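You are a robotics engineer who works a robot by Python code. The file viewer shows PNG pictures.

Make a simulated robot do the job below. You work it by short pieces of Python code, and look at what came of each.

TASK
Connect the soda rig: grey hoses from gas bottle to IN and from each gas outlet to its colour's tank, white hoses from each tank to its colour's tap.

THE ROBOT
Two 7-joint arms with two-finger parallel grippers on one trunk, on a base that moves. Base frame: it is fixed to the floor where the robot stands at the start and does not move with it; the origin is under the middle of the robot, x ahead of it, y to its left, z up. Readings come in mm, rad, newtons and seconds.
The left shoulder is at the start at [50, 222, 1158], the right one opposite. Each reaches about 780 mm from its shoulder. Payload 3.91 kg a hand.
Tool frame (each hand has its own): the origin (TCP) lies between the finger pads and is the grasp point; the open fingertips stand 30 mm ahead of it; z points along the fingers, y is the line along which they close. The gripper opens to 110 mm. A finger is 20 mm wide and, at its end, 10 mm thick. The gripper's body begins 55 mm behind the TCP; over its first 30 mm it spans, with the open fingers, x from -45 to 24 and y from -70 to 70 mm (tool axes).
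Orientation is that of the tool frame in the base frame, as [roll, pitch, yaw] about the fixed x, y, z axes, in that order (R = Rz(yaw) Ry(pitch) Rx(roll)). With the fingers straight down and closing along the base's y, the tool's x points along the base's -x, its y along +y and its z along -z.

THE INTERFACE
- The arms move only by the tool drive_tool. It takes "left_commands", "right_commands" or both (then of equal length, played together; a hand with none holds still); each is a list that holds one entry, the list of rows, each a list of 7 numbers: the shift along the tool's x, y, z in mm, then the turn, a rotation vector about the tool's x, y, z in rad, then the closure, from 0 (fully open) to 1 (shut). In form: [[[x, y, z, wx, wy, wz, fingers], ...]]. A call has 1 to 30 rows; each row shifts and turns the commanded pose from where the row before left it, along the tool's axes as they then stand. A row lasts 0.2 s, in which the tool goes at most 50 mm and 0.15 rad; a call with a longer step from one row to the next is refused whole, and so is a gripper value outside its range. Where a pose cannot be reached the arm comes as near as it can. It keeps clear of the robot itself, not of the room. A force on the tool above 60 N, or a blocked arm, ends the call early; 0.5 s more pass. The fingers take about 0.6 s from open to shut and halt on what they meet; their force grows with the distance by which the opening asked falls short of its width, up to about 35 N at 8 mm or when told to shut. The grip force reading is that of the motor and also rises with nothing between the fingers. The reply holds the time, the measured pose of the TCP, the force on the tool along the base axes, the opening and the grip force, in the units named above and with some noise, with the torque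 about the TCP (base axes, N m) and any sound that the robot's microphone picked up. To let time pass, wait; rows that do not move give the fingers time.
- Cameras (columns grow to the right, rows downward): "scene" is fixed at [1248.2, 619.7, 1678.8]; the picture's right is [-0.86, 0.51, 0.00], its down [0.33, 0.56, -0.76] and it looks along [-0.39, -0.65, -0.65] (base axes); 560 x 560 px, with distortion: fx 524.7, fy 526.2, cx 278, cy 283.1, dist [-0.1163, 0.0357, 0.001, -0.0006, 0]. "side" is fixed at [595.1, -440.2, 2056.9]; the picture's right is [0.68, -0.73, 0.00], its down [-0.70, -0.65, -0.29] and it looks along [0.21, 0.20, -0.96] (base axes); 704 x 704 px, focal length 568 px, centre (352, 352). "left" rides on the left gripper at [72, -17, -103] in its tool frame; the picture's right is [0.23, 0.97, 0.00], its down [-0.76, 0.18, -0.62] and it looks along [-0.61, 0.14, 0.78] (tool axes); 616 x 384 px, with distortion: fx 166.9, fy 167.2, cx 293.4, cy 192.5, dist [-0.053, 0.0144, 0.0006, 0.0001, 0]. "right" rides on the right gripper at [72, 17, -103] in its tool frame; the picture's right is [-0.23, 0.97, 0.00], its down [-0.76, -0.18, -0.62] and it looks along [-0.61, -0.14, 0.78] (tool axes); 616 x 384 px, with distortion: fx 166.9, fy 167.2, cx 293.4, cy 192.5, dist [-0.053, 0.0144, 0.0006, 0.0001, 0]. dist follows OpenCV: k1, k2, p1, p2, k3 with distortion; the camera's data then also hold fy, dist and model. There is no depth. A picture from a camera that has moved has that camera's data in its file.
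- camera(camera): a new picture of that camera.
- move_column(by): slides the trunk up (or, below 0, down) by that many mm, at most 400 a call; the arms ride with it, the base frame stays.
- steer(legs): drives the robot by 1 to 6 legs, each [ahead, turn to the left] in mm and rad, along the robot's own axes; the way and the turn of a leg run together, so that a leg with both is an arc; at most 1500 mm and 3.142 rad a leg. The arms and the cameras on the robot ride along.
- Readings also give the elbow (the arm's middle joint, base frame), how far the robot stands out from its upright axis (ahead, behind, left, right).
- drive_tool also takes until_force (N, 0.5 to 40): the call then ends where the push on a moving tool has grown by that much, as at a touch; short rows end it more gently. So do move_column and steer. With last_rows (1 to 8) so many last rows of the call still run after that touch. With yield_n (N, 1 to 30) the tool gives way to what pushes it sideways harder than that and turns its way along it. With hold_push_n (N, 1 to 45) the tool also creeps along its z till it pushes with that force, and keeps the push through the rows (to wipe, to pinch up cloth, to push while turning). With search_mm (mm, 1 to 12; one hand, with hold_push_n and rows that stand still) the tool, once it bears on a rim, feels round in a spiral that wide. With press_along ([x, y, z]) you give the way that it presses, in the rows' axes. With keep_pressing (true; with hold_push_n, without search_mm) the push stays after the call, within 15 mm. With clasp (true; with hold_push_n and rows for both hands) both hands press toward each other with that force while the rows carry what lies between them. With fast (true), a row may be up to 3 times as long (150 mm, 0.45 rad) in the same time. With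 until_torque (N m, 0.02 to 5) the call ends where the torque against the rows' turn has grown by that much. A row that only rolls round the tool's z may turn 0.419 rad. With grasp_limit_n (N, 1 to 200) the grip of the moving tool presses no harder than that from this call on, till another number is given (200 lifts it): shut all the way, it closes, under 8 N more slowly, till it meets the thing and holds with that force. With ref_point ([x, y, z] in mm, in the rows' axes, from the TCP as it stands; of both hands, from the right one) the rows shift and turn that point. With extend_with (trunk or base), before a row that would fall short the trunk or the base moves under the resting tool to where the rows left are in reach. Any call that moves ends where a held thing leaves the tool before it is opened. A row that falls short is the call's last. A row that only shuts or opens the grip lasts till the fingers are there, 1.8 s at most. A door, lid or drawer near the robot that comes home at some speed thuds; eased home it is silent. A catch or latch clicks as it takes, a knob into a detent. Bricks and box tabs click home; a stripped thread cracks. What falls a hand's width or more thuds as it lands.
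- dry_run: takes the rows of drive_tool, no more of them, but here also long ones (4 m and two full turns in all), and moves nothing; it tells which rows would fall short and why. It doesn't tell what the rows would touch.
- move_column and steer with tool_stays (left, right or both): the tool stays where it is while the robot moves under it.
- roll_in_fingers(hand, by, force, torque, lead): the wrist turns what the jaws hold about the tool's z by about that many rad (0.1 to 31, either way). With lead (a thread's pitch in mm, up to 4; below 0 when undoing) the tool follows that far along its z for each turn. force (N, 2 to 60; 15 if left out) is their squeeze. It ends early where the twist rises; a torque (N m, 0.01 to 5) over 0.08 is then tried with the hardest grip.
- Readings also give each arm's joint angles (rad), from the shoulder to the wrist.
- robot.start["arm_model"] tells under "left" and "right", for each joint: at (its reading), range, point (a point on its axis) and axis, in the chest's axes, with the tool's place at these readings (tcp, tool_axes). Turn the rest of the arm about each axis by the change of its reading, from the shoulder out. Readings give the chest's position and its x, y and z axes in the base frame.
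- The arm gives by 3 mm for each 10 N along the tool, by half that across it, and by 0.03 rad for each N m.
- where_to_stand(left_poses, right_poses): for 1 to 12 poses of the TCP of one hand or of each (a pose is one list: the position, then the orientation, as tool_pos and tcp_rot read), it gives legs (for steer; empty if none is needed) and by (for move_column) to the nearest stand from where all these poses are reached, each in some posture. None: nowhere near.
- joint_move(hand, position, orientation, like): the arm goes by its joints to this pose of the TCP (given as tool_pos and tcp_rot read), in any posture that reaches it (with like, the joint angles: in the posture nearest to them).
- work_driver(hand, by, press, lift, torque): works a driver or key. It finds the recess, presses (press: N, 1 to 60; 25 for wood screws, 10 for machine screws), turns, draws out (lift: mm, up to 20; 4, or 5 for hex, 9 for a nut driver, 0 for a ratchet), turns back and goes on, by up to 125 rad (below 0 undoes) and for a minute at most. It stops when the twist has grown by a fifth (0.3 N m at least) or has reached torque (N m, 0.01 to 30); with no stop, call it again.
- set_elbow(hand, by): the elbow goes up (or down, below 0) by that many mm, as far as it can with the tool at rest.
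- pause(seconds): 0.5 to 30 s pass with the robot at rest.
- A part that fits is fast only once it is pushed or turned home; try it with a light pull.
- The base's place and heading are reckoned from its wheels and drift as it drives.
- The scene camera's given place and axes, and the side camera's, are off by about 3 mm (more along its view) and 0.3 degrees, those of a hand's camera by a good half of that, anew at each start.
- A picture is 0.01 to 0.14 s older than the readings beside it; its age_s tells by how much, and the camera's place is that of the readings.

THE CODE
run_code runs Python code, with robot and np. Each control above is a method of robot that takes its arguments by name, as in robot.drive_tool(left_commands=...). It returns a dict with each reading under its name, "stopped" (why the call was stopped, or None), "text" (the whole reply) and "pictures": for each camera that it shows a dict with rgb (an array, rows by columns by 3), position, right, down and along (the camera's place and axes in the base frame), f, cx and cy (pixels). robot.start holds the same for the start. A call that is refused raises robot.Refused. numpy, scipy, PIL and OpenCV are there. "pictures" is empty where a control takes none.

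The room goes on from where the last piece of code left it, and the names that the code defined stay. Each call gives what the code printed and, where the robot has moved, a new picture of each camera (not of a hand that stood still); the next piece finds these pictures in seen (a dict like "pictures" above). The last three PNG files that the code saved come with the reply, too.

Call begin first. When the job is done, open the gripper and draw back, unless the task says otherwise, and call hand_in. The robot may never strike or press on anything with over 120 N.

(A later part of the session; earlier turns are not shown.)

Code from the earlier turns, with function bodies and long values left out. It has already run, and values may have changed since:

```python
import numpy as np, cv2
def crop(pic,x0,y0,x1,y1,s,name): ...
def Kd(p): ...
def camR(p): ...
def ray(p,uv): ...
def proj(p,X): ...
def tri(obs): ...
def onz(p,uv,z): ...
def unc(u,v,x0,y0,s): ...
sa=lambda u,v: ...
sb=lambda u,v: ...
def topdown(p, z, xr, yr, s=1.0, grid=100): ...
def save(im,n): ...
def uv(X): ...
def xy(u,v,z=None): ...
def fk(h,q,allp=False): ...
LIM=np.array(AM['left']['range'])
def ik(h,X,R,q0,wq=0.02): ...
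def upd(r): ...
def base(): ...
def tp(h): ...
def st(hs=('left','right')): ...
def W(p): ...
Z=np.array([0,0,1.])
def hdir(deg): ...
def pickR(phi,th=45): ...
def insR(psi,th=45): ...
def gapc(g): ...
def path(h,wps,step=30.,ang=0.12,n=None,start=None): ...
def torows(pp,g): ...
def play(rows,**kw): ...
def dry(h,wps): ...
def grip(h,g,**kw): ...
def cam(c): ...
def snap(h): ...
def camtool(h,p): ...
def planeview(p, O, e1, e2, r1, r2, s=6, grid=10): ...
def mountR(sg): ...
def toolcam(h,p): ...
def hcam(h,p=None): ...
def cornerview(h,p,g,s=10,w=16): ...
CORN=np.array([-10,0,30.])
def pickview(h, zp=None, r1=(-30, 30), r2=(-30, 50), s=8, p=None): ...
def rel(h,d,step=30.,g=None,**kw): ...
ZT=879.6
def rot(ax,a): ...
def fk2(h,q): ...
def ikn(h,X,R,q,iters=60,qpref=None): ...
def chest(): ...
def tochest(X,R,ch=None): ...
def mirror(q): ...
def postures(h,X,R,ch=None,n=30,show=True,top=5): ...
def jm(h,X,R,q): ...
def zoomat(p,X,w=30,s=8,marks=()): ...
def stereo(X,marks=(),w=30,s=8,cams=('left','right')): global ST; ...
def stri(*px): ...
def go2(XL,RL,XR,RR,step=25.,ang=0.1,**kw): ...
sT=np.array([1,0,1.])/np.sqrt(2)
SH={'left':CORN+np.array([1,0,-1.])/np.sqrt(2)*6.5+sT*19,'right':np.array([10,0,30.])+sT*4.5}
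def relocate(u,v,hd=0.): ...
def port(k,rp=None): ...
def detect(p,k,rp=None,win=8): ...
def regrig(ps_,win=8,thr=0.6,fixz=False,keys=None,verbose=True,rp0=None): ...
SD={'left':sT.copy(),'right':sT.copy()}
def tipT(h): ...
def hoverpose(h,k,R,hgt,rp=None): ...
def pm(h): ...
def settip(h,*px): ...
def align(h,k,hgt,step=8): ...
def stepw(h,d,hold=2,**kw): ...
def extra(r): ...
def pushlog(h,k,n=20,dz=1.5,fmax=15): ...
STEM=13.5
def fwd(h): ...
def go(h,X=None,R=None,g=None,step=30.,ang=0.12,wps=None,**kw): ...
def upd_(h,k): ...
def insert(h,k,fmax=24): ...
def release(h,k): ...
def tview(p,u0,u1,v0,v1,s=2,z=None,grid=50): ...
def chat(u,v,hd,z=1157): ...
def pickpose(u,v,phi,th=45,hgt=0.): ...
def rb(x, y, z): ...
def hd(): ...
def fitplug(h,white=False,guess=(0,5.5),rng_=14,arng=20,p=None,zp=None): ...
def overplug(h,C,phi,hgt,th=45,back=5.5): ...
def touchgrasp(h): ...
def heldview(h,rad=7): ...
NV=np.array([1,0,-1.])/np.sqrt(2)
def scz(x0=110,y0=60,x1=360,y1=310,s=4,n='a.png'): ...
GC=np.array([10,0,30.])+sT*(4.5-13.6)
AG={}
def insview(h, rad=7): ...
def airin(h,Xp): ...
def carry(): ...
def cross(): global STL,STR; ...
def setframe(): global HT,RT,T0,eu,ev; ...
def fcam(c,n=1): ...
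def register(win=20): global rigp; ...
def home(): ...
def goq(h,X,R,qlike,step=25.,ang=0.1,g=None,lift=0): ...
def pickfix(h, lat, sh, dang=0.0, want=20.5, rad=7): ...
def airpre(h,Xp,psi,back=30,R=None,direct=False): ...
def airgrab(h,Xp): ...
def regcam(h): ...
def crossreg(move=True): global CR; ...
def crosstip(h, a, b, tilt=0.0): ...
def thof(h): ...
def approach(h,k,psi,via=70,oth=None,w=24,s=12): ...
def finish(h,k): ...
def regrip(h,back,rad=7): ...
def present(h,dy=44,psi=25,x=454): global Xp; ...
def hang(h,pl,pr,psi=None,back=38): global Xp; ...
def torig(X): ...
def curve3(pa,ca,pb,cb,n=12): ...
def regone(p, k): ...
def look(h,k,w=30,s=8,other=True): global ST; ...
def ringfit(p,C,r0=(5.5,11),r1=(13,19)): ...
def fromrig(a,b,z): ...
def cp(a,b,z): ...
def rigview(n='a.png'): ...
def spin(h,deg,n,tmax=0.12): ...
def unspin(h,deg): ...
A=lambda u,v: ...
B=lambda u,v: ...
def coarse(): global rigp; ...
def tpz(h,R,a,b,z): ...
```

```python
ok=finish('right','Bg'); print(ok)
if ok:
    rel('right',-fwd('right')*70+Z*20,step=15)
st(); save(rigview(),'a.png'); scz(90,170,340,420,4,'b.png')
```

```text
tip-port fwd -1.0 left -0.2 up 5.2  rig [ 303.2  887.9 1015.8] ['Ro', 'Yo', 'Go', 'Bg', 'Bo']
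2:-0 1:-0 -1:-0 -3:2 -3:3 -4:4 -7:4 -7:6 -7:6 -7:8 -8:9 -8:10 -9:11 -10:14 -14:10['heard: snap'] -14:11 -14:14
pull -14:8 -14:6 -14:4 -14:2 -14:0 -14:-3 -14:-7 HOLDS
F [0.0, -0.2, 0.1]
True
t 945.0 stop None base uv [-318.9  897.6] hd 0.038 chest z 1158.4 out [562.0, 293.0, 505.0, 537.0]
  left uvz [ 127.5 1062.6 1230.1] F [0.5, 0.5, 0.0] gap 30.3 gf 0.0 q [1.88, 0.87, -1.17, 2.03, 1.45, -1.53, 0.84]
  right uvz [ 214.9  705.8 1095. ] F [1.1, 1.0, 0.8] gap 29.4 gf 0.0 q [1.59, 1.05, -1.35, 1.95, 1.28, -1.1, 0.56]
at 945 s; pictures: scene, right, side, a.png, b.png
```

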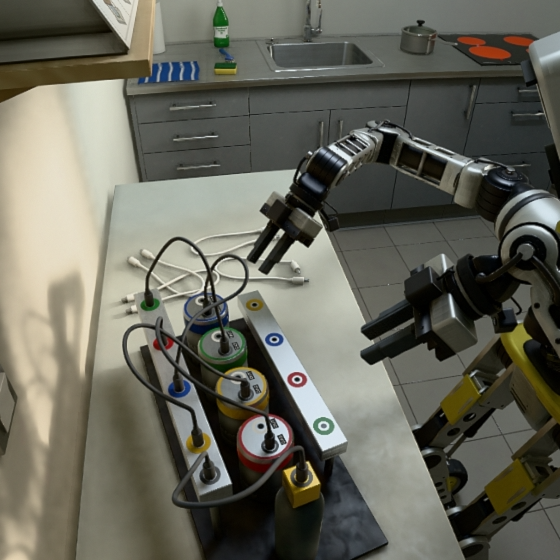

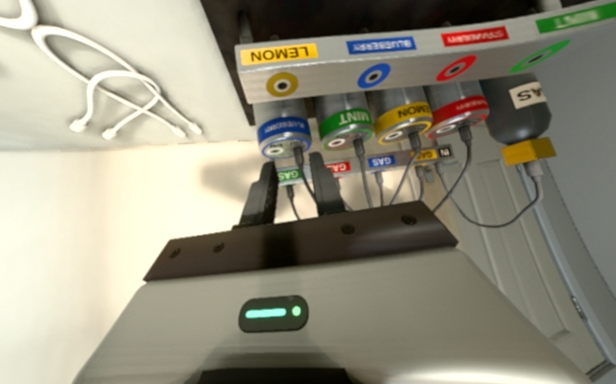

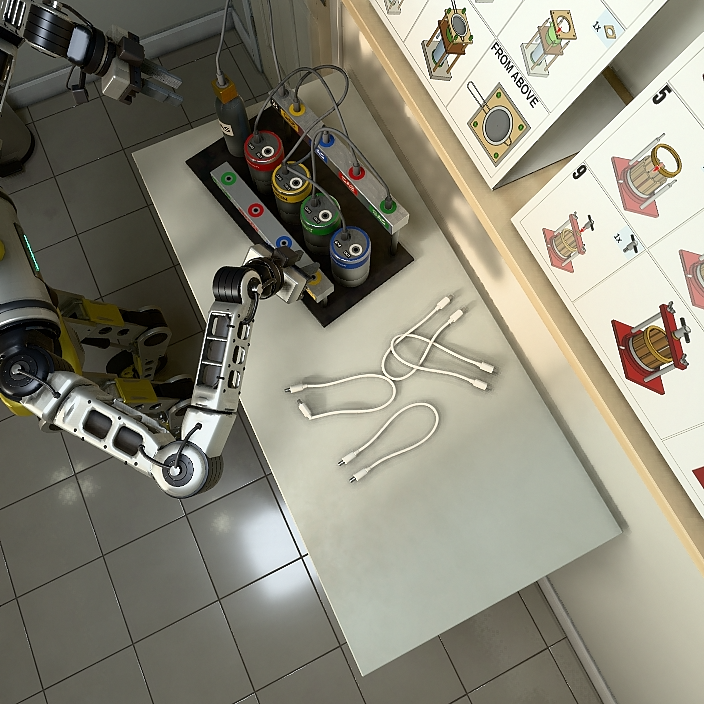

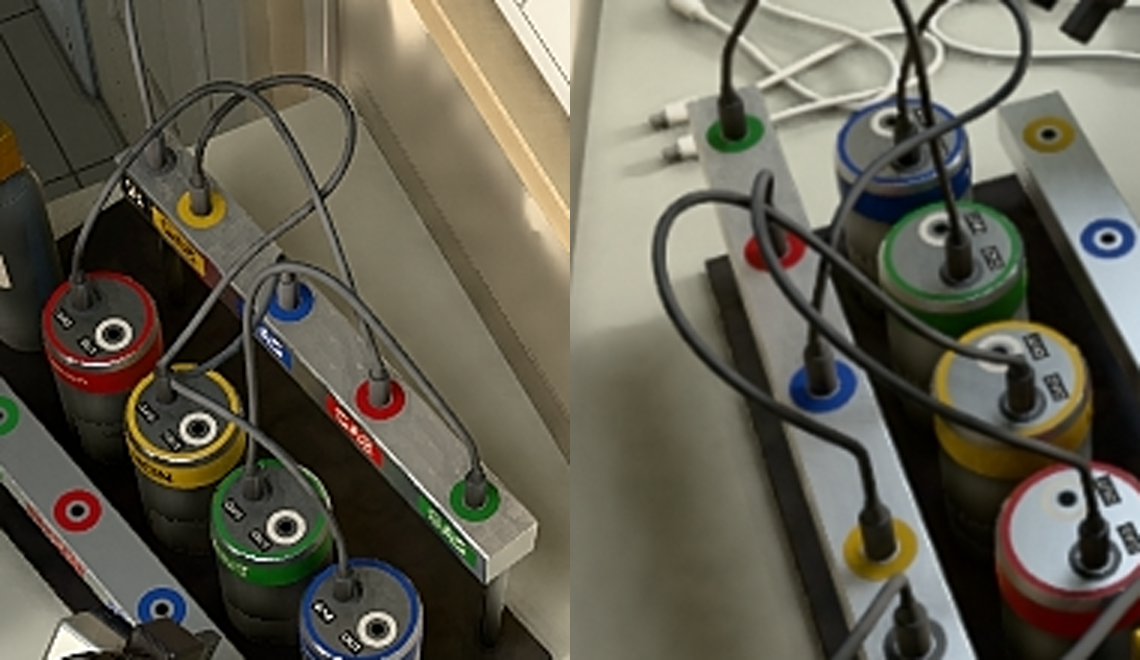

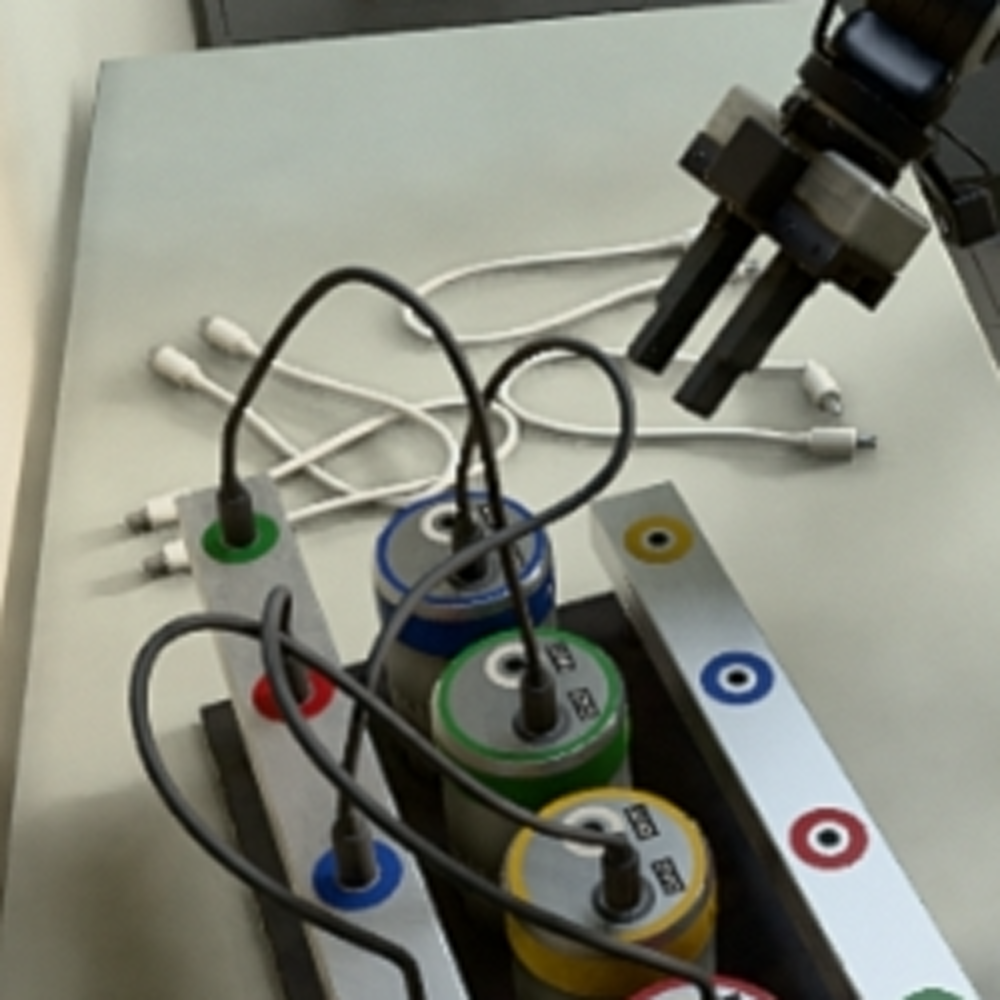

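```python
pd=fcam('side',2); ps=fcam('scene',2)
ca=(np.array([(345,570),(340,530),(310,470),(270,430),(220,412),(185,398),(172,385),(185,373),(215,360),(240,325),(262,285),(283,258)])+.5)/3-.5+[230,40]
cb=(np.array([(466,520),(466,460),(490,395),(530,350),(570,343),(615,375),(628,425),(605,480),(540,522),(460,555),(410,600),(375,680),(355,760),(348,820)])+.5)/4-.5+[90,170]
_=curve3(ps,cb,pd,ca,14)
print(sT,NV,CORN,GC,STEM,SH,SD)
save(tview(fcam('side',3),30,560,280,700,2),'a.png')
```

```text
ab z [   0.5 -132.2 1048.2] e 0.9
  ab z [  -6.9 -143.3 1075.5] e 0.0
  ab z [  -7.1  -87.7 1151.6] e 0.0
  ab z [ -24.8  -76.5 1177.5] e 0.0
  ab z [ -42.8  -53.5 1182.6] e 0.1
  ab z [ -44.7  -28.7 1171.2] e 0.0
  ab z [ -33.3  -25.2 1146.9] e 0.2
  ab z [ -13.1  -35.6 1125.7] e 0.1
  ab z [  20.    -4.4 1151.6] e 0.1
  ab z [  44.8    7.5 1154. ] e 0.1
  ab z [  64.    19.6 1145.7] e 0.2
  ab z [  77.1   31.7 1130.3] e 0.1
  ab z [  88.2   43.7 1113.4] e 0.1
  ab z [  96.8   56.  1094.9] e 0.2
[0.7 0.  0.7] [ 0.7  0.  -0.7] [-10.   0.  30.] [ 3.6  0.  23.6] 13.5 {'left': array([ 9.7, -0.2, 37.6]), 'right': array([12.6, -0.4, 31.1])} {'left': array([0.7, 0. , 0.7]), 'right': array([0.7, 0. , 0.7])}
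at 945 s; pictures: a.png
```

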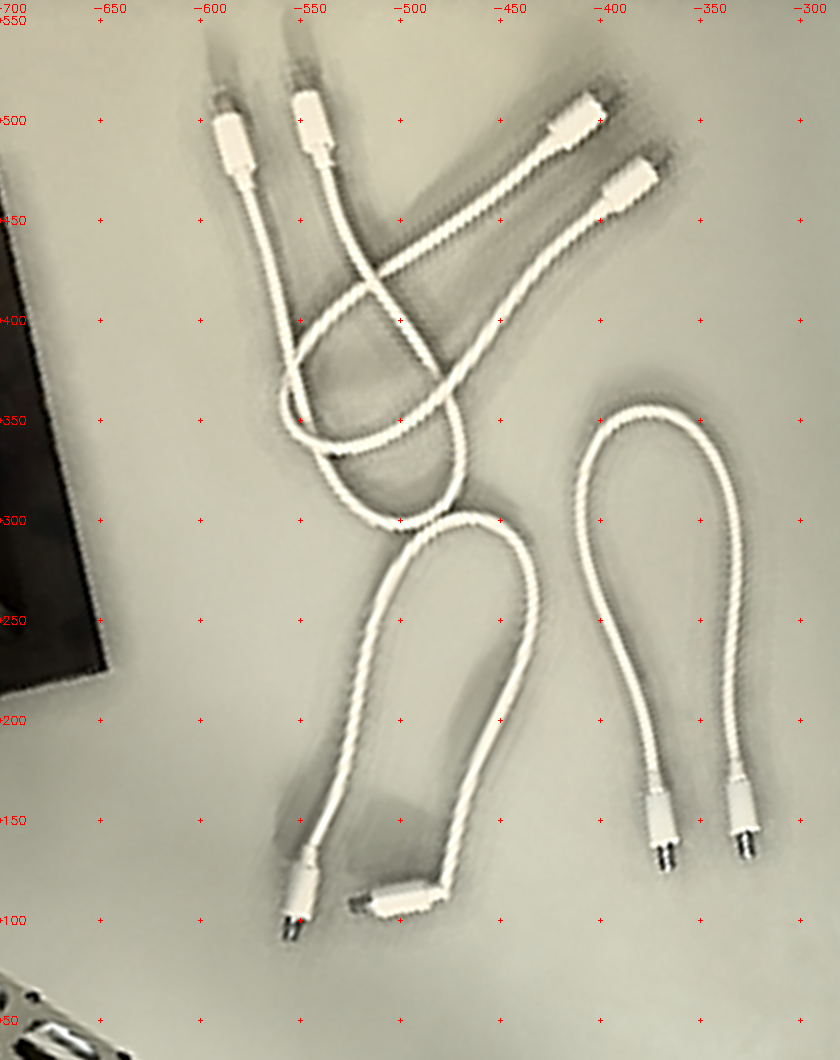

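```python
print(LIM)
for name,(u,v,phi) in {'W1':(115,551,170),'W2a':(152,369,-175),'W2b':(158,329,-175)}.items():
    X,R=pickpose(u,v,phi,hgt=5)
    for h,cands in (('left',[(0,-15),(0,-35),(0,-55),(100,-35),(100,-55),(-100,-15),(-100,-35),(200,-55)]),):
        for dv,hh in cands:
            ch=chat(-315,v+dv,np.radians(hh))
            o=postures(h,X,R,ch,n=8,show=False); o=[a for a in o if a[2][5]<0]
            if o: print(name,h,dv,hh,'marg %.2f'%o[0][1],np.round(o[0][2],2).tolist(),'elbow',uv(o[0][3]))
            else: print(name,h,dv,hh,'none')
    if name=='W2a': break
```

```text
[[-1.2  3. ]
 [-0.4  2.6]
 [-2.6  2.6]
 [ 0.   2.5]
 [-2.9  2.9]
 [-2.   2. ]
 [-3.   3. ]]
W1 left 0 -15 none
W1 left 0 -35 none
W1 left 0 -55 none
W1 left 100 -35 none
W1 left 100 -55 none
W1 left -100 -15 marg 0.02 [1.48, 0.07, -1.89, 0.72, 2.12, -1.99, 0.49] elbow [  32.5  674.6 1124. ]
W1 left -100 -35 marg 0.05 [1.52, 0.07, -2.0, 0.74, 2.21, -1.95, 0.48] elbow [  34.7  672.9 1133.5]
W1 left 200 -55 none
W2a left 0 -15 none
W2a left 0 -35 none
W2a left 0 -55 none
W2a left 100 -35 none
W2a left 100 -55 none
W2a left -100 -15 none
W2a left -100 -35 none
W2a left 200 -55 none
at 945 s; pictures: none, as the robot has not moved
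```

```python
for name,(u,v,phi) in {'W1':(115,551,170),'W2a':(152,369,-175)}.items():
    X,R=pickpose(u,v,phi,hgt=5)
    for h,cands in (('left',[(0,-35),(0,-55),(100,-35),(100,-55),(-100,-15),(-100,-35),(-200,-15),(-100,-55)]),('right',[(0,35),(0,55),(100,35),(100,15),(200,15),(100,55)])):
        for dv,hh in cands:
            ch=chat(-315,v+dv,hh)
            o=postures(h,X,R,ch,n=8,show=False); o=[a for a in o if a[2][5]<0]
            if o: print(name,h,dv,hh,'marg %.2f'%o[0][1],np.round(o[0][2],2).tolist(),'elbow',uv(o[0][3]))
            else: print(name,h,dv,hh,'none')
```

```text
W1 left 0 -35 marg 0.21 [1.33, 0.91, -1.58, 1.46, 2.1, -1.8, 1.0] elbow [ 139.2  775.6 1109.9]
W1 left 0 -55 marg 0.31 [0.76, 1.49, -1.07, 1.76, 2.12, -1.7, 1.0] elbow [ 158.   777.5 1133.2]
W1 left 100 -35 marg 0.36 [1.59, 0.54, -2.03, 1.16, 2.42, -1.64, 0.9] elbow [ 149.1  765.1 1154.5]
W1 left 100 -55 marg 0.02 [0.59, 1.01, -0.56, 1.57, 1.86, -1.99, 1.28] elbow [ 159.   791.3 1027.5]
W1 left -100 -15 none
W1 left -100 -35 none
W1 left -200 -15 marg 0.02 [1.4, 0.84, -1.66, 1.31, 1.95, -1.99, 0.61] elbow [  47.9  698.8 1118.1]
W1 left -100 -55 marg 0.50 [0.3, 1.84, -0.93, 1.84, 2.25, -1.51, 0.64] elbow [ 130.2  710.5 1220.5]
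W1 right 0 35 marg 0.02 [0.67, 0.86, -0.59, 1.55, 1.81, -1.99, 1.39] elbow [  92.1  297.5 1008.8]
W1 right 0 55 marg 0.02 [-0.28, 1.02, 0.38, 1.82, 1.85, -1.99, 1.39] elbow [  92.5  297.4 1007.5]
W1 right 100 35 marg 0.02 [0.4, 1.13, -0.41, 1.64, 1.89, -1.99, 1.2] elbow [  62.6  320.2 1039.7]
W1 right 100 15 none
W1 right 200 15 marg 0.10 [1.55, -0.3, 1.93, 1.31, -2.06, -1.89, -0.56] elbow [  52.7  691.6 1145. ]
W1 right 100 55 marg 0.48 [1.12, 1.9, -1.64, 1.83, 2.25, -1.52, 0.86] elbow [  92.6  342.7 1189. ]
W2a left 0 -35 marg 0.02 [0.92, 0.86, -0.89, 1.33, 1.86, -1.99, 1.19] elbow [ 117.4  601.4 1042.9]
W2a left 0 -55 marg 0.39 [0.5, 1.54, -0.84, 1.63, 2.22, -1.62, 1.03] elbow [ 152.1  607.3 1143.4]
W2a left 100 -35 marg 0.09 [1.74, 0.51, -2.39, 1.08, 2.77, -1.51, 0.84] elbow [ 147.1  579.5 1186.6]
W2a left 100 -55 marg 0.26 [0.74, 1.2, -0.83, 1.49, 2.05, -1.74, 1.28] elbow [ 171.1  636.3 1075.8]
W2a left -100 -15 marg 0.02 [1.3, 0.58, -1.44, 1.0, 1.96, -1.99, 0.85] elbow [  71.6  546.1 1090.1]
W2a left -100 -35 none
W2a left -200 -15 marg 0.02 [1.79, 0.61, -2.55, 1.05, 2.58, -1.7, 0.4] elbow [  71.6  463.8 1195.6]
W2a left -100 -55 marg 0.38 [1.04, 1.78, -1.53, 1.66, 2.24, -1.63, 0.77] elbow [ 116.   555.3 1179.7]
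W2a right 0 35 marg 0.02 [1.51, -0.35, 1.86, 1.28, -1.91, -1.99, -0.42] elbow [  38.2  448.7 1134.1]
W2a right 0 55 marg 0.02 [0.08, 1.23, -0.11, 1.61, 1.91, -1.99, 1.09] elbow [ 141.2  145.2 1057.8]
W2a right 100 35 marg 0.02 [1.94, 0.1, 2.55, 1.42, -2.65, -1.49, -0.31] elbow [ 107.2  443.4 1248. ]
W2a right 100 15 none
W2a right 200 15 none
W2a right 100 55 marg 0.02 [1.26, 0.1, 1.67, 1.66, -1.91, -1.99, -1.05] elbow [  97.3  581.7 1063.8]
at 945 s; pictures: none, as the robot has not moved
```

```python
X,R=pickpose(110,500,96,hgt=5)
for v,hh in [(500,0),(600,0),(700,0),(600,15),(700,15)]:
    print(v,hh); postures('right',X,R,chat(-315,v,hh),n=12,top=2)
save(tview(fcam('side',4),60,180,440,600,6),'a.png')
```

```text
500 0
  marg 0.55 [0.66, 0.4, -0.67, 1.72, -1.79, 1.46, -0.83] elbow [-81.  172.4 947.2]
  marg 0.39 [0.57, 0.27, -0.49, 1.72, -1.93, 1.62, -0.88] elbow [-94.4 208.8 922.2]
600 0
  marg 0.75 [0.8, 0.82, -0.89, 1.74, -1.4, 1.26, -1.02] elbow [-101.3  171.7 1016.5]
  marg 0.24 [0.48, 0.4, -0.26, 1.74, -1.82, 1.77, -1.04] elbow [-120.7  266.8  920.7]
700 0
  marg 0.46 [0.55, 0.86, -0.47, 1.65, -1.41, 1.54, -1.22] elbow [-143.8  259.   994.5]
  marg 0.14 [0.44, 0.55, -0.09, 1.65, -1.71, 1.87, -1.22] elbow [-138.8  323.7  934.9]
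600 15
  marg 0.54 [0.24, 1.1, -0.35, 1.97, -1.38, 1.2, -0.99] elbow [ -91.2  158.1 1025.2]
  marg 0.49 [0.14, 0.8, -0.05, 1.97, -1.59, 1.51, -0.96] elbow [-107.3  204.8  954.2]
700 15
  marg 0.45 [-0.1, 0.96, 0.23, 1.85, 1.75, -1.56, 1.93] elbow [-143.2  260.7  989.2]
  marg 0.30 [-0.04, 0.82, 0.3, 1.85, -1.5, 1.71, -1.2] elbow [-141.7  287.2  957.3]
at 945 s; pictures: a.png
```

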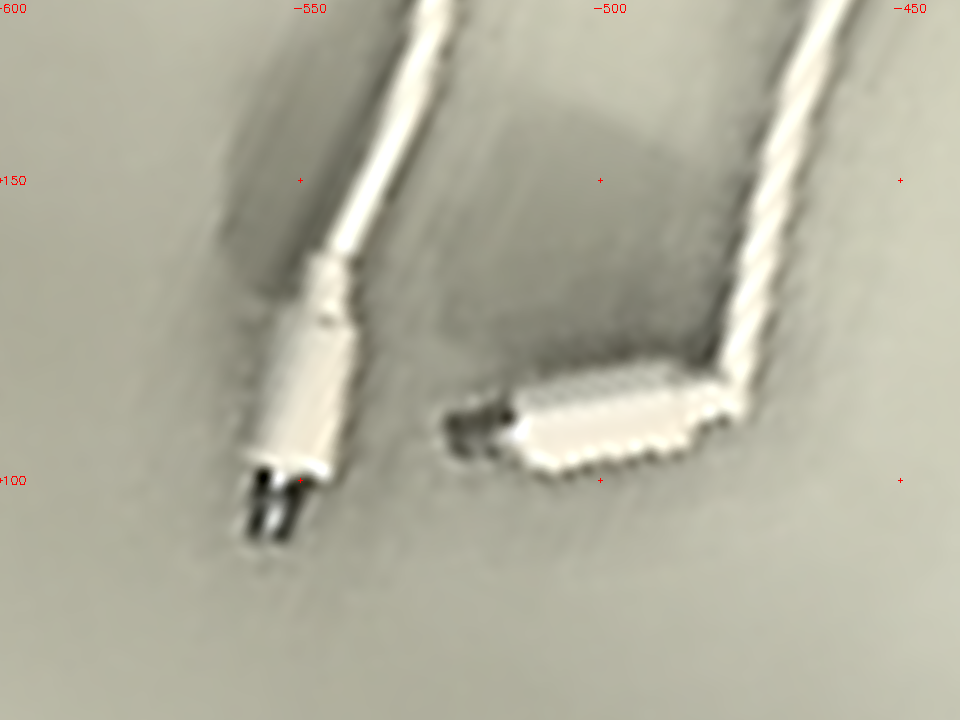

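```python
go2(rb(450,150,1250),insR(hd()-15),rb(450,-150,1250),insR(hd()+15),step=25)
relocate(-318,600,0.); st()
X,R=pickpose(110.5,499,97,hgt=25)
goq('right',X+Z*130,R,[0.9,0.9,-0.9,1.74,1.74,-1.3,2.0],g=gapc(36)); st()
go('right',X,R); st(['right'])
save(pickview('right',zp=ZT+8,r1=(-50,50),r2=(-35,60),s=6),'a.png')
```

```text
t 956.8 stop None base uv [-316.3  603.6] hd 0.014 chest z 1161.2 out [484.0, 293.0, 497.0, 496.0]
  left uvz [ 130.1  761.1 1251.6] F [-0.5, 0.3, -0.3] gap 30.3 gf 0.0 q [1.93, 0.83, -1.16, 2.0, 1.44, -1.61, 0.92]
  right uvz [ 137.2  460.4 1250.1] F [-0.6, 0.0, -0.6] gap 29.4 gf 0.1 q [1.97, 0.83, -1.22, 1.99, 1.46, -1.57, 0.91]
t 962.1 stop None base uv [-316.2  603.6] hd 0.014 chest z 1161.0 out [493.0, 293.0, 497.0, 525.0]
  left uvz [ 129.9  761.4 1251.6] F [-0.9, 0.2, 0.3] gap 30.3 gf 0.2 q [1.93, 0.83, -1.17, 2.0, 1.44, -1.61, 0.92]
  right uvz [ 112.9  479.1 1062.4] F [-0.2, 0.4, 1.2] gap 35.7 gf 0.0 q [1.43, 0.97, -1.27, 1.8, 2.13, -1.25, 2.24]
t 963.6 stop None base uv [-316.2  603.6] hd 0.014 chest z 1160.3 out [492.0, 293.0, 497.0, 520.0]
  right uvz [112.3 480.6 932.3] F [-1.1, 0.1, 0.4] gap 35.7 gf 0.0 q [1.22, 0.96, -1.42, 1.76, 2.04, -1.03, 2.02]
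at 964 s; pictures: scene, right, left, side, a.png
```

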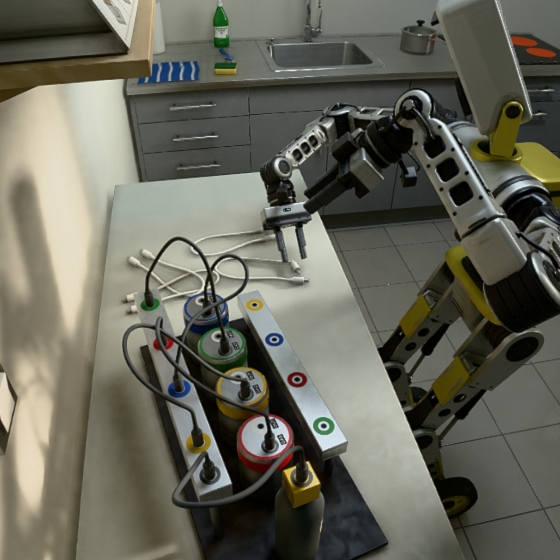

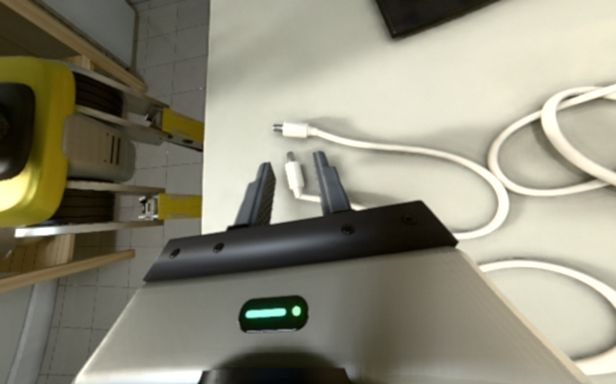

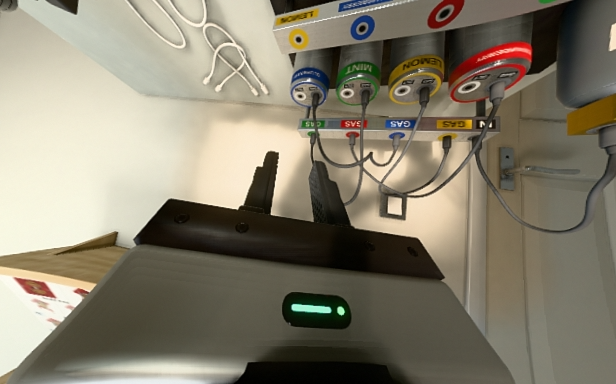

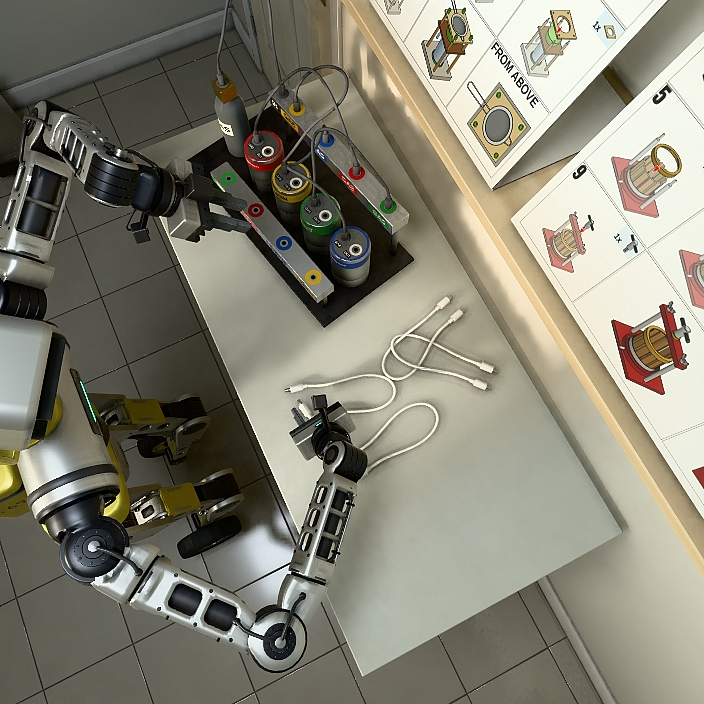

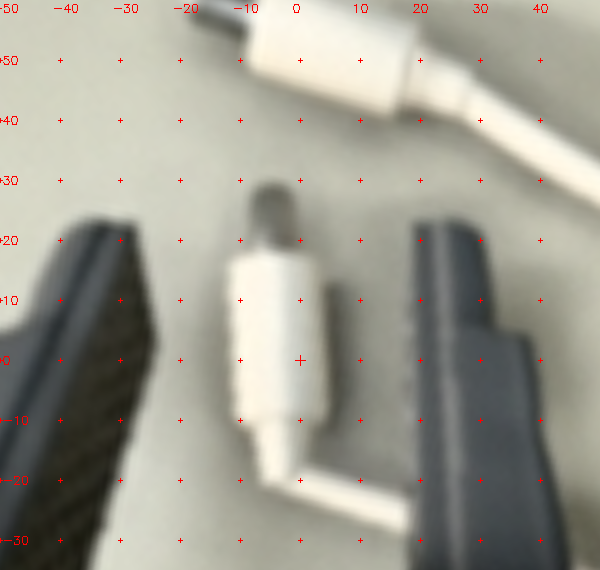

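```python
pickfix('right',-4.3,17.8,2,want=21.3,rad=8); st(['right'])
```

```text
touch corner z 879.7 [0.5, -0.1, 0.6]
gap 12.7 [-0.8, 0.3, -0.7]
t 970.1 stop None base uv [-316.2  603.6] hd 0.014 chest z 1160.3 out [492.0, 293.0, 497.0, 521.0]
  right uvz [109.6 478.8 938.9] F [0.4, 0.6, -0.4] gap 12.7 gf 35.0 q [1.22, 0.96, -1.4, 1.76, 2.04, -1.07, 2.02]
at 970 s; pictures: scene, right, side, a.png
```

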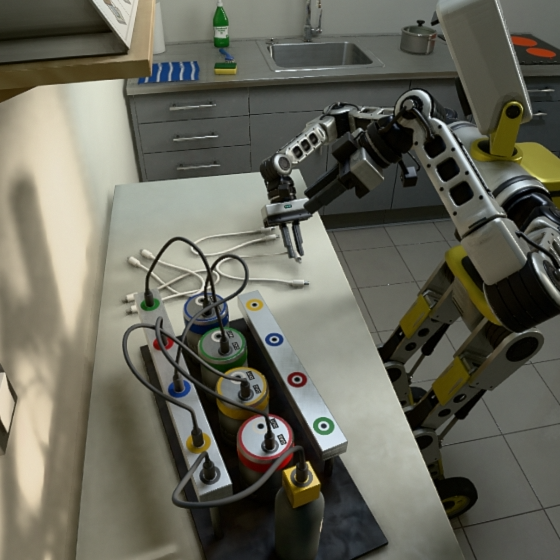

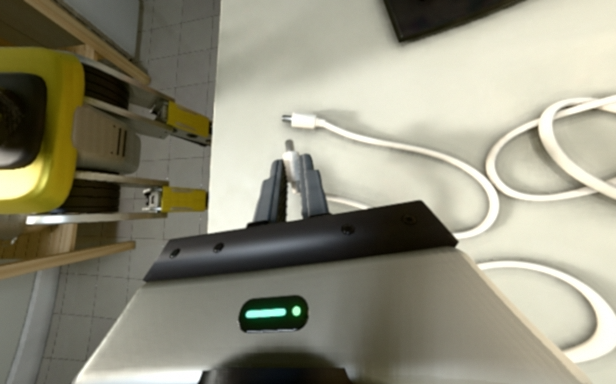

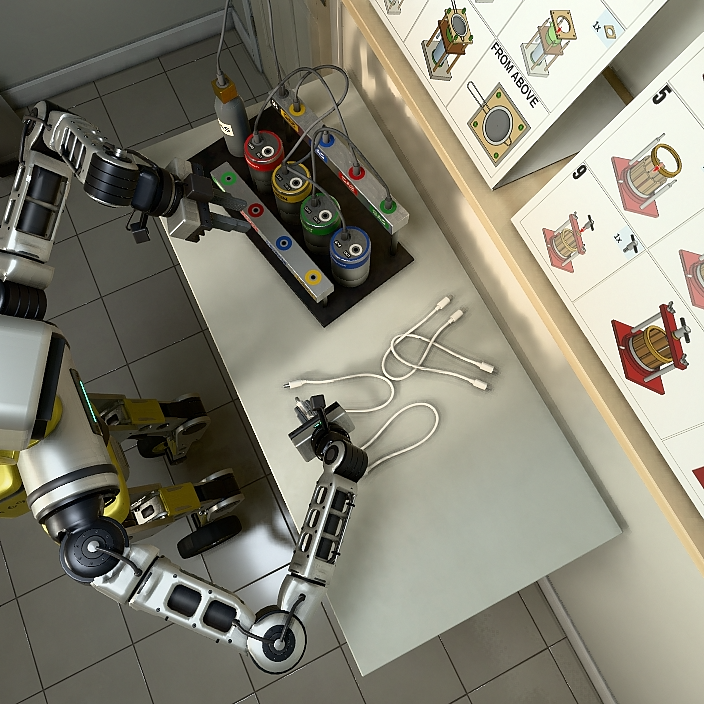

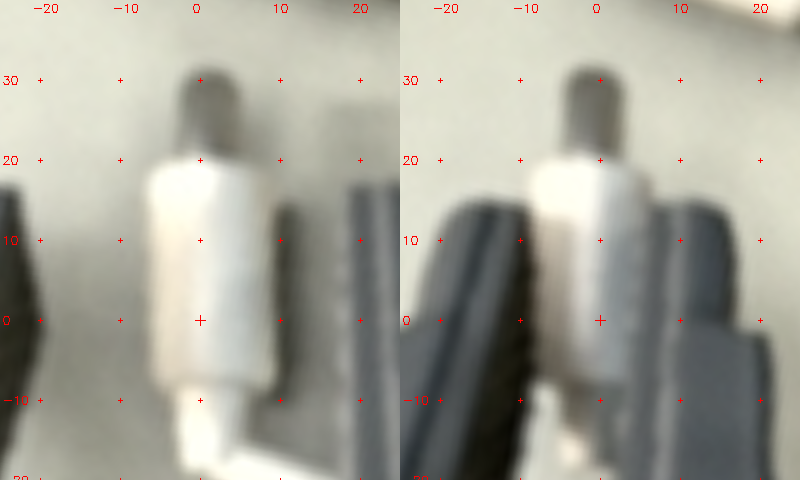

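```python
SH['right']=CORN+NV*6.5+sT*(20.3-1.8); SD['right']=sT.copy()
X,R=tp('right')
go('right',wps=[(W([150,490,1050]),R),(W([170,520,1200]),R),(W([170,540,1310]),R)],step=12); st(['right'])
scz(110,60,360,310,3,'a.png')
```

```text
t 978.2 stop None base uv [-316.2  603.6] hd 0.014 chest z 1161.9 out [554.0, 293.0, 497.0, 398.0]
  right uvz [ 170.7  536.7 1310.1] F [-0.4, 0.5, -0.1] gap 12.6 gf 34.7 q [1.96, 0.42, -1.2, 0.98, 2.27, -1.72, 2.34]
at 978 s; pictures: scene, right, side, a.png
```

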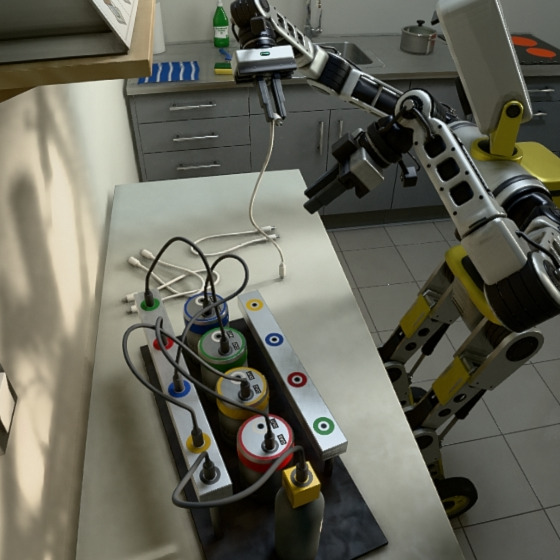

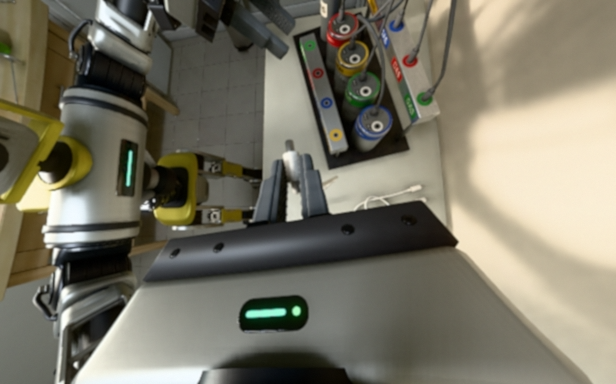

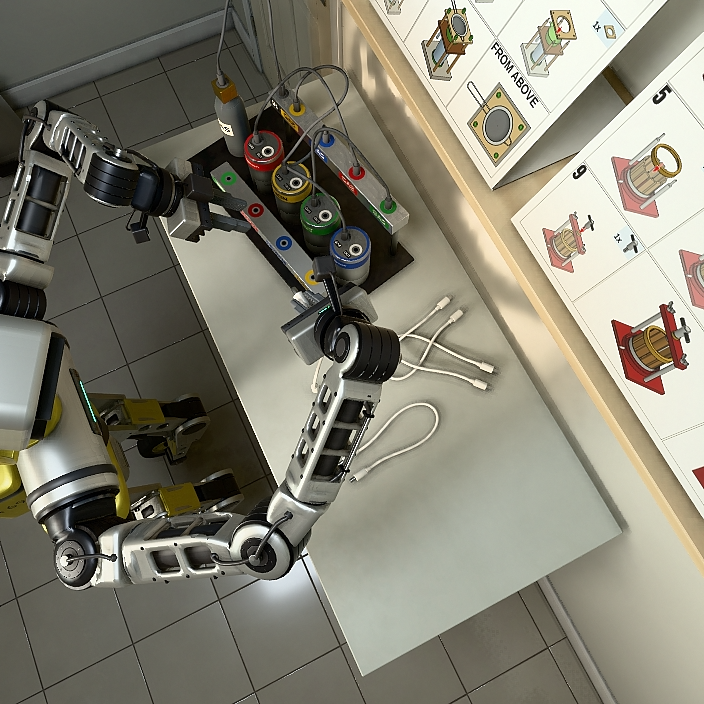

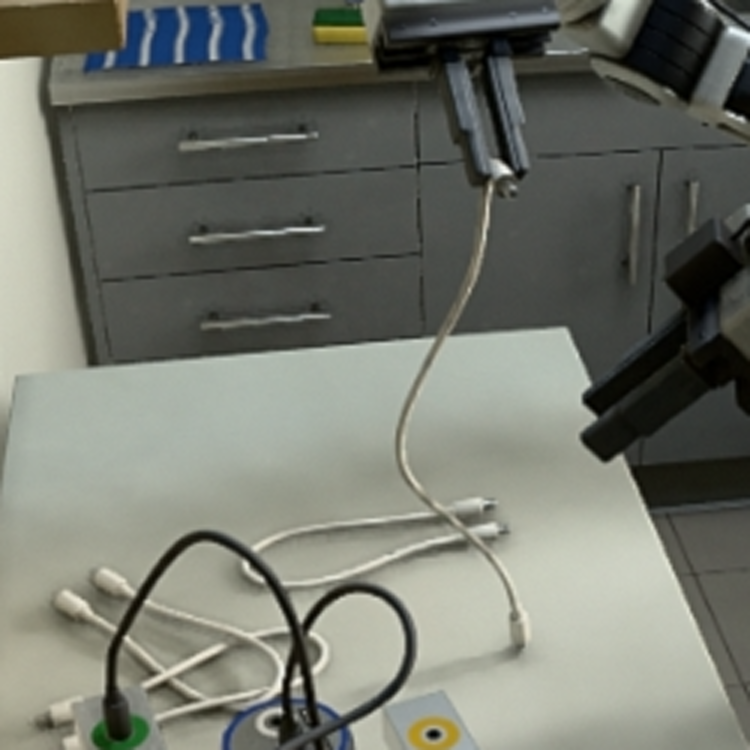

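```python
present('right',20)
scz(110,60,360,310,3,'a.png')
```

```text
t 1003.2 stop None base uv [-316.2  603.6] hd 0.014 chest z 1164.3 out [509.0, 293.0, 566.0, 357.0]
  left uvz [ 150.3  841.9 1058.7] F [0.3, -0.7, -0.4] gap 50.3 gf 0.1 q [1.42, 1.27, -1.29, 2.18, 1.22, -1.01, 0.56]
  right uvz [ 137.3  631.4 1319.7] F [0.3, 0.1, -1.0] gap 12.6 gf 35.0 q [2.16, 0.3, -1.29, 1.56, 1.53, -1.52, 0.91]
at 1003 s; pictures: scene, right, left, side, a.png
```

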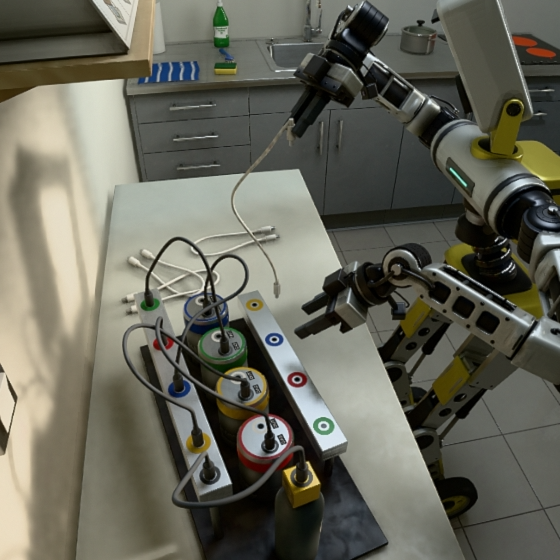

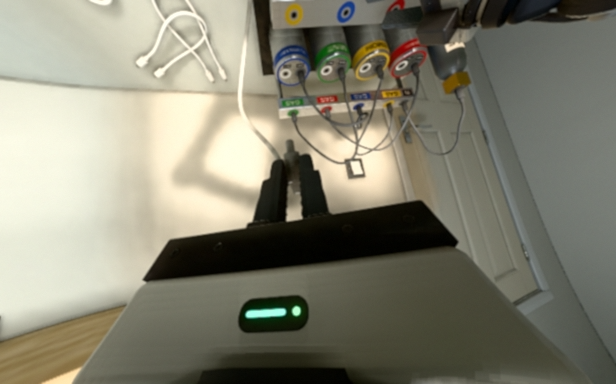

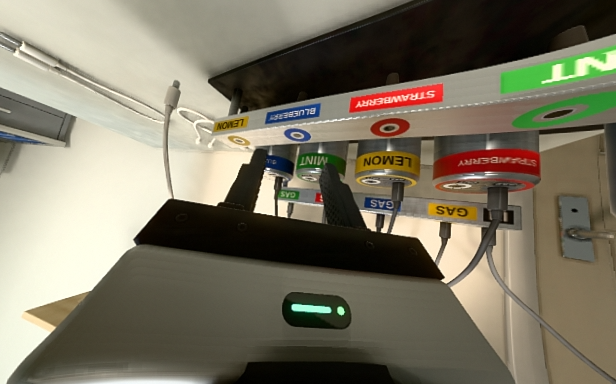

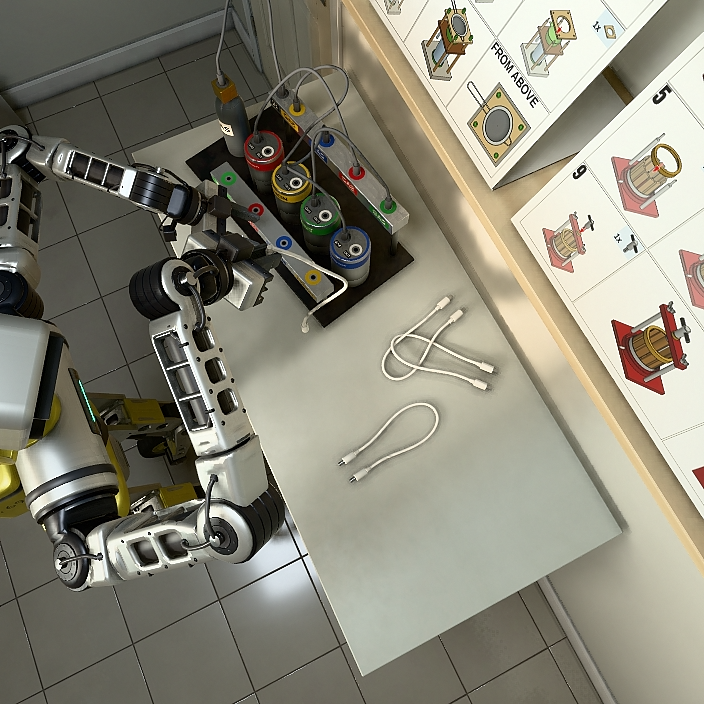

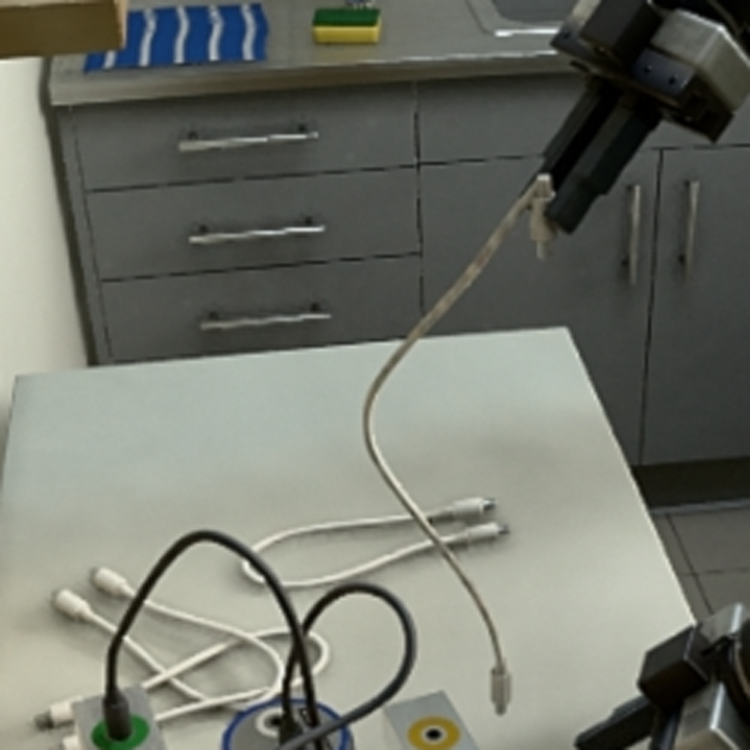

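```python
Xp,e=tri([(hcam('left'),(172,97)),(fcam('scene',1),(277,289))]); print(uv(Xp),e)
go('right',rb(440,-60,1390),insR(hd()+25),step=8)
go('left',rb(430,130,1080),insR(hd()-30),step=15)
upd(robot.pause(seconds=12)); st()
scz(130,20,380,310,3,'a.png')
```

```text
[180.9 639.3 948.7] [np.float64(0.8659559926484205), np.float64(0.865955992648217)]
t 1020.7 stop None base uv [-316.2  603.6] hd 0.014 chest z 1157.0 out [471.0, 293.0, 528.0, 403.0]
  left uvz [ 112.6  739.  1080.5] F [-0.8, 0.4, -0.3] gap 50.3 gf 0.0 q [1.49, 1.01, -1.25, 2.33, 1.15, -1.23, 0.84]
  right uvz [ 124.2  549.4 1389. ] F [-0.4, -0.6, -1.2] gap 12.6 gf 34.8 q [2.25, 0.44, -1.18, 1.45, 1.64, -1.67, 0.71]
at 1021 s; pictures: scene, right, left, side, a.png
```

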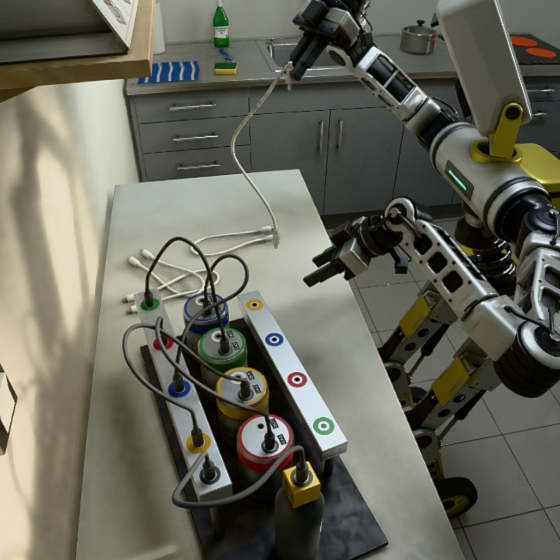

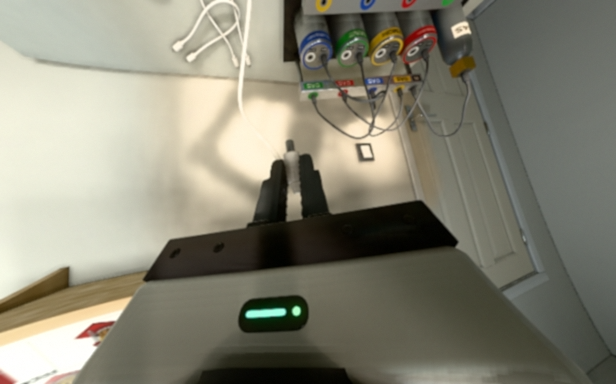

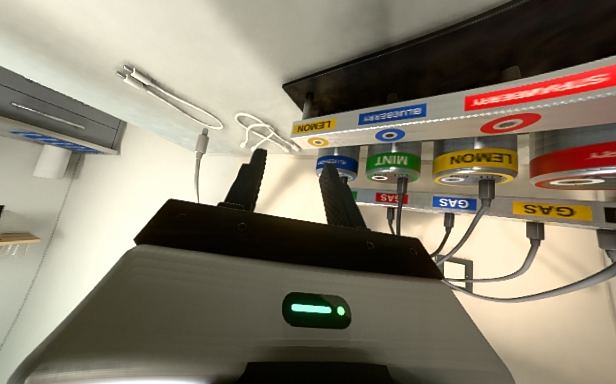

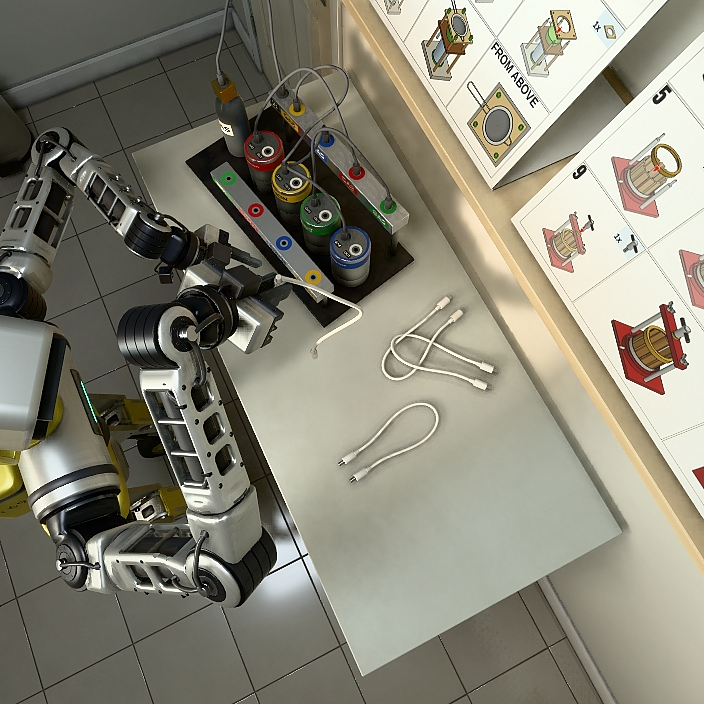

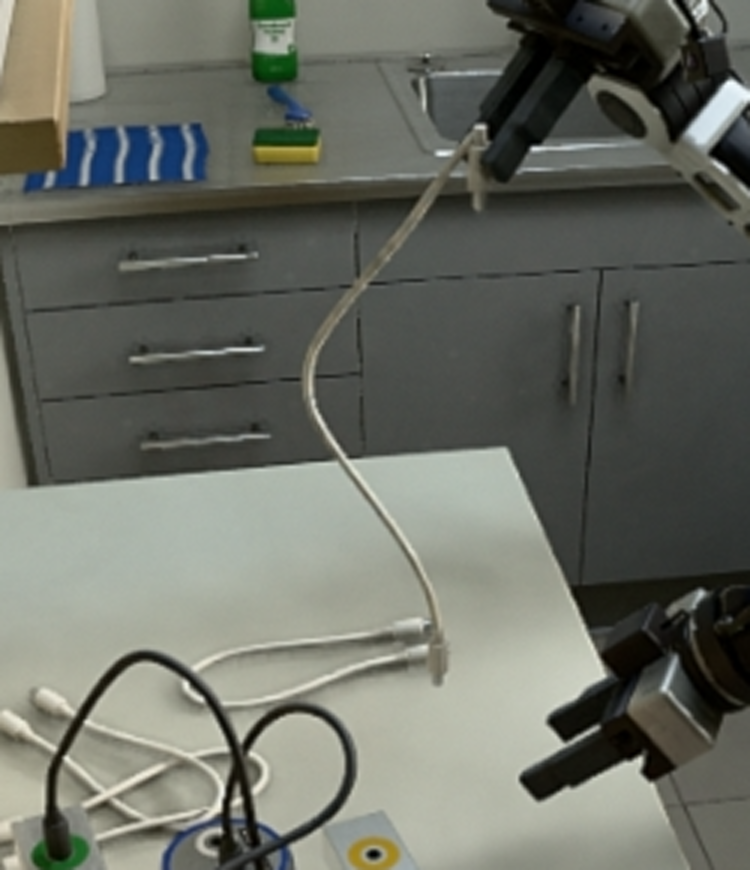

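```python
p0=hcam('left')
Xp,e=tri([(p0,(202,144)),(fcam('scene',1),(276.3,240.5))]); print(uv(Xp),e)
psi=hd()-30; R=insR(psi); AG['left']=R; Xg=Xp-R@GC
go('left',wps=[(Xg-hdir(psi)*85+Z*10,R),(Xg-hdir(psi)*40,R)],step=15); upd(robot.pause(seconds=1))
p1=hcam('left')
def duo(ps,Xp,w=29,s=10):
    global ST
    ims=[];ST=[]
    for q in ps:
        im,f=zoomat(q,Xp,w,s,[Xp+Z*13.6,Xp,Xp-Z*13.6,Xp-Z*27]); ims.append((255*(im/255.)**0.9).astype(np.uint8)); ST.append((q,f,2*w*s))
    return np.hstack(ims)
save(duo([p0,p1],Xp),'a.png'); st()
```

```text
[ 168.3  562.4 1020.5] [np.float64(2.51385392975064), np.float64(2.5138539297507347)]
t 1024.9 stop None base uv [-316.2  603.6] hd 0.014 chest z 1159.9 out [476.0, 293.0, 392.0, 404.0]
  left uvz [ 119.   590.5 1040.1] F [0.4, -0.4, 0.1] gap 50.3 gf 0.2 q [1.47, 0.45, -1.42, 2.12, 0.84, -1.37, 1.16]
  right uvz [ 124.4  549.6 1389.2] F [0.4, -0.5, -0.2] gap 12.6 gf 35.1 q [2.26, 0.44, -1.2, 1.46, 1.65, -1.66, 0.71]
at 1025 s; pictures: scene, left, side, a.png
```

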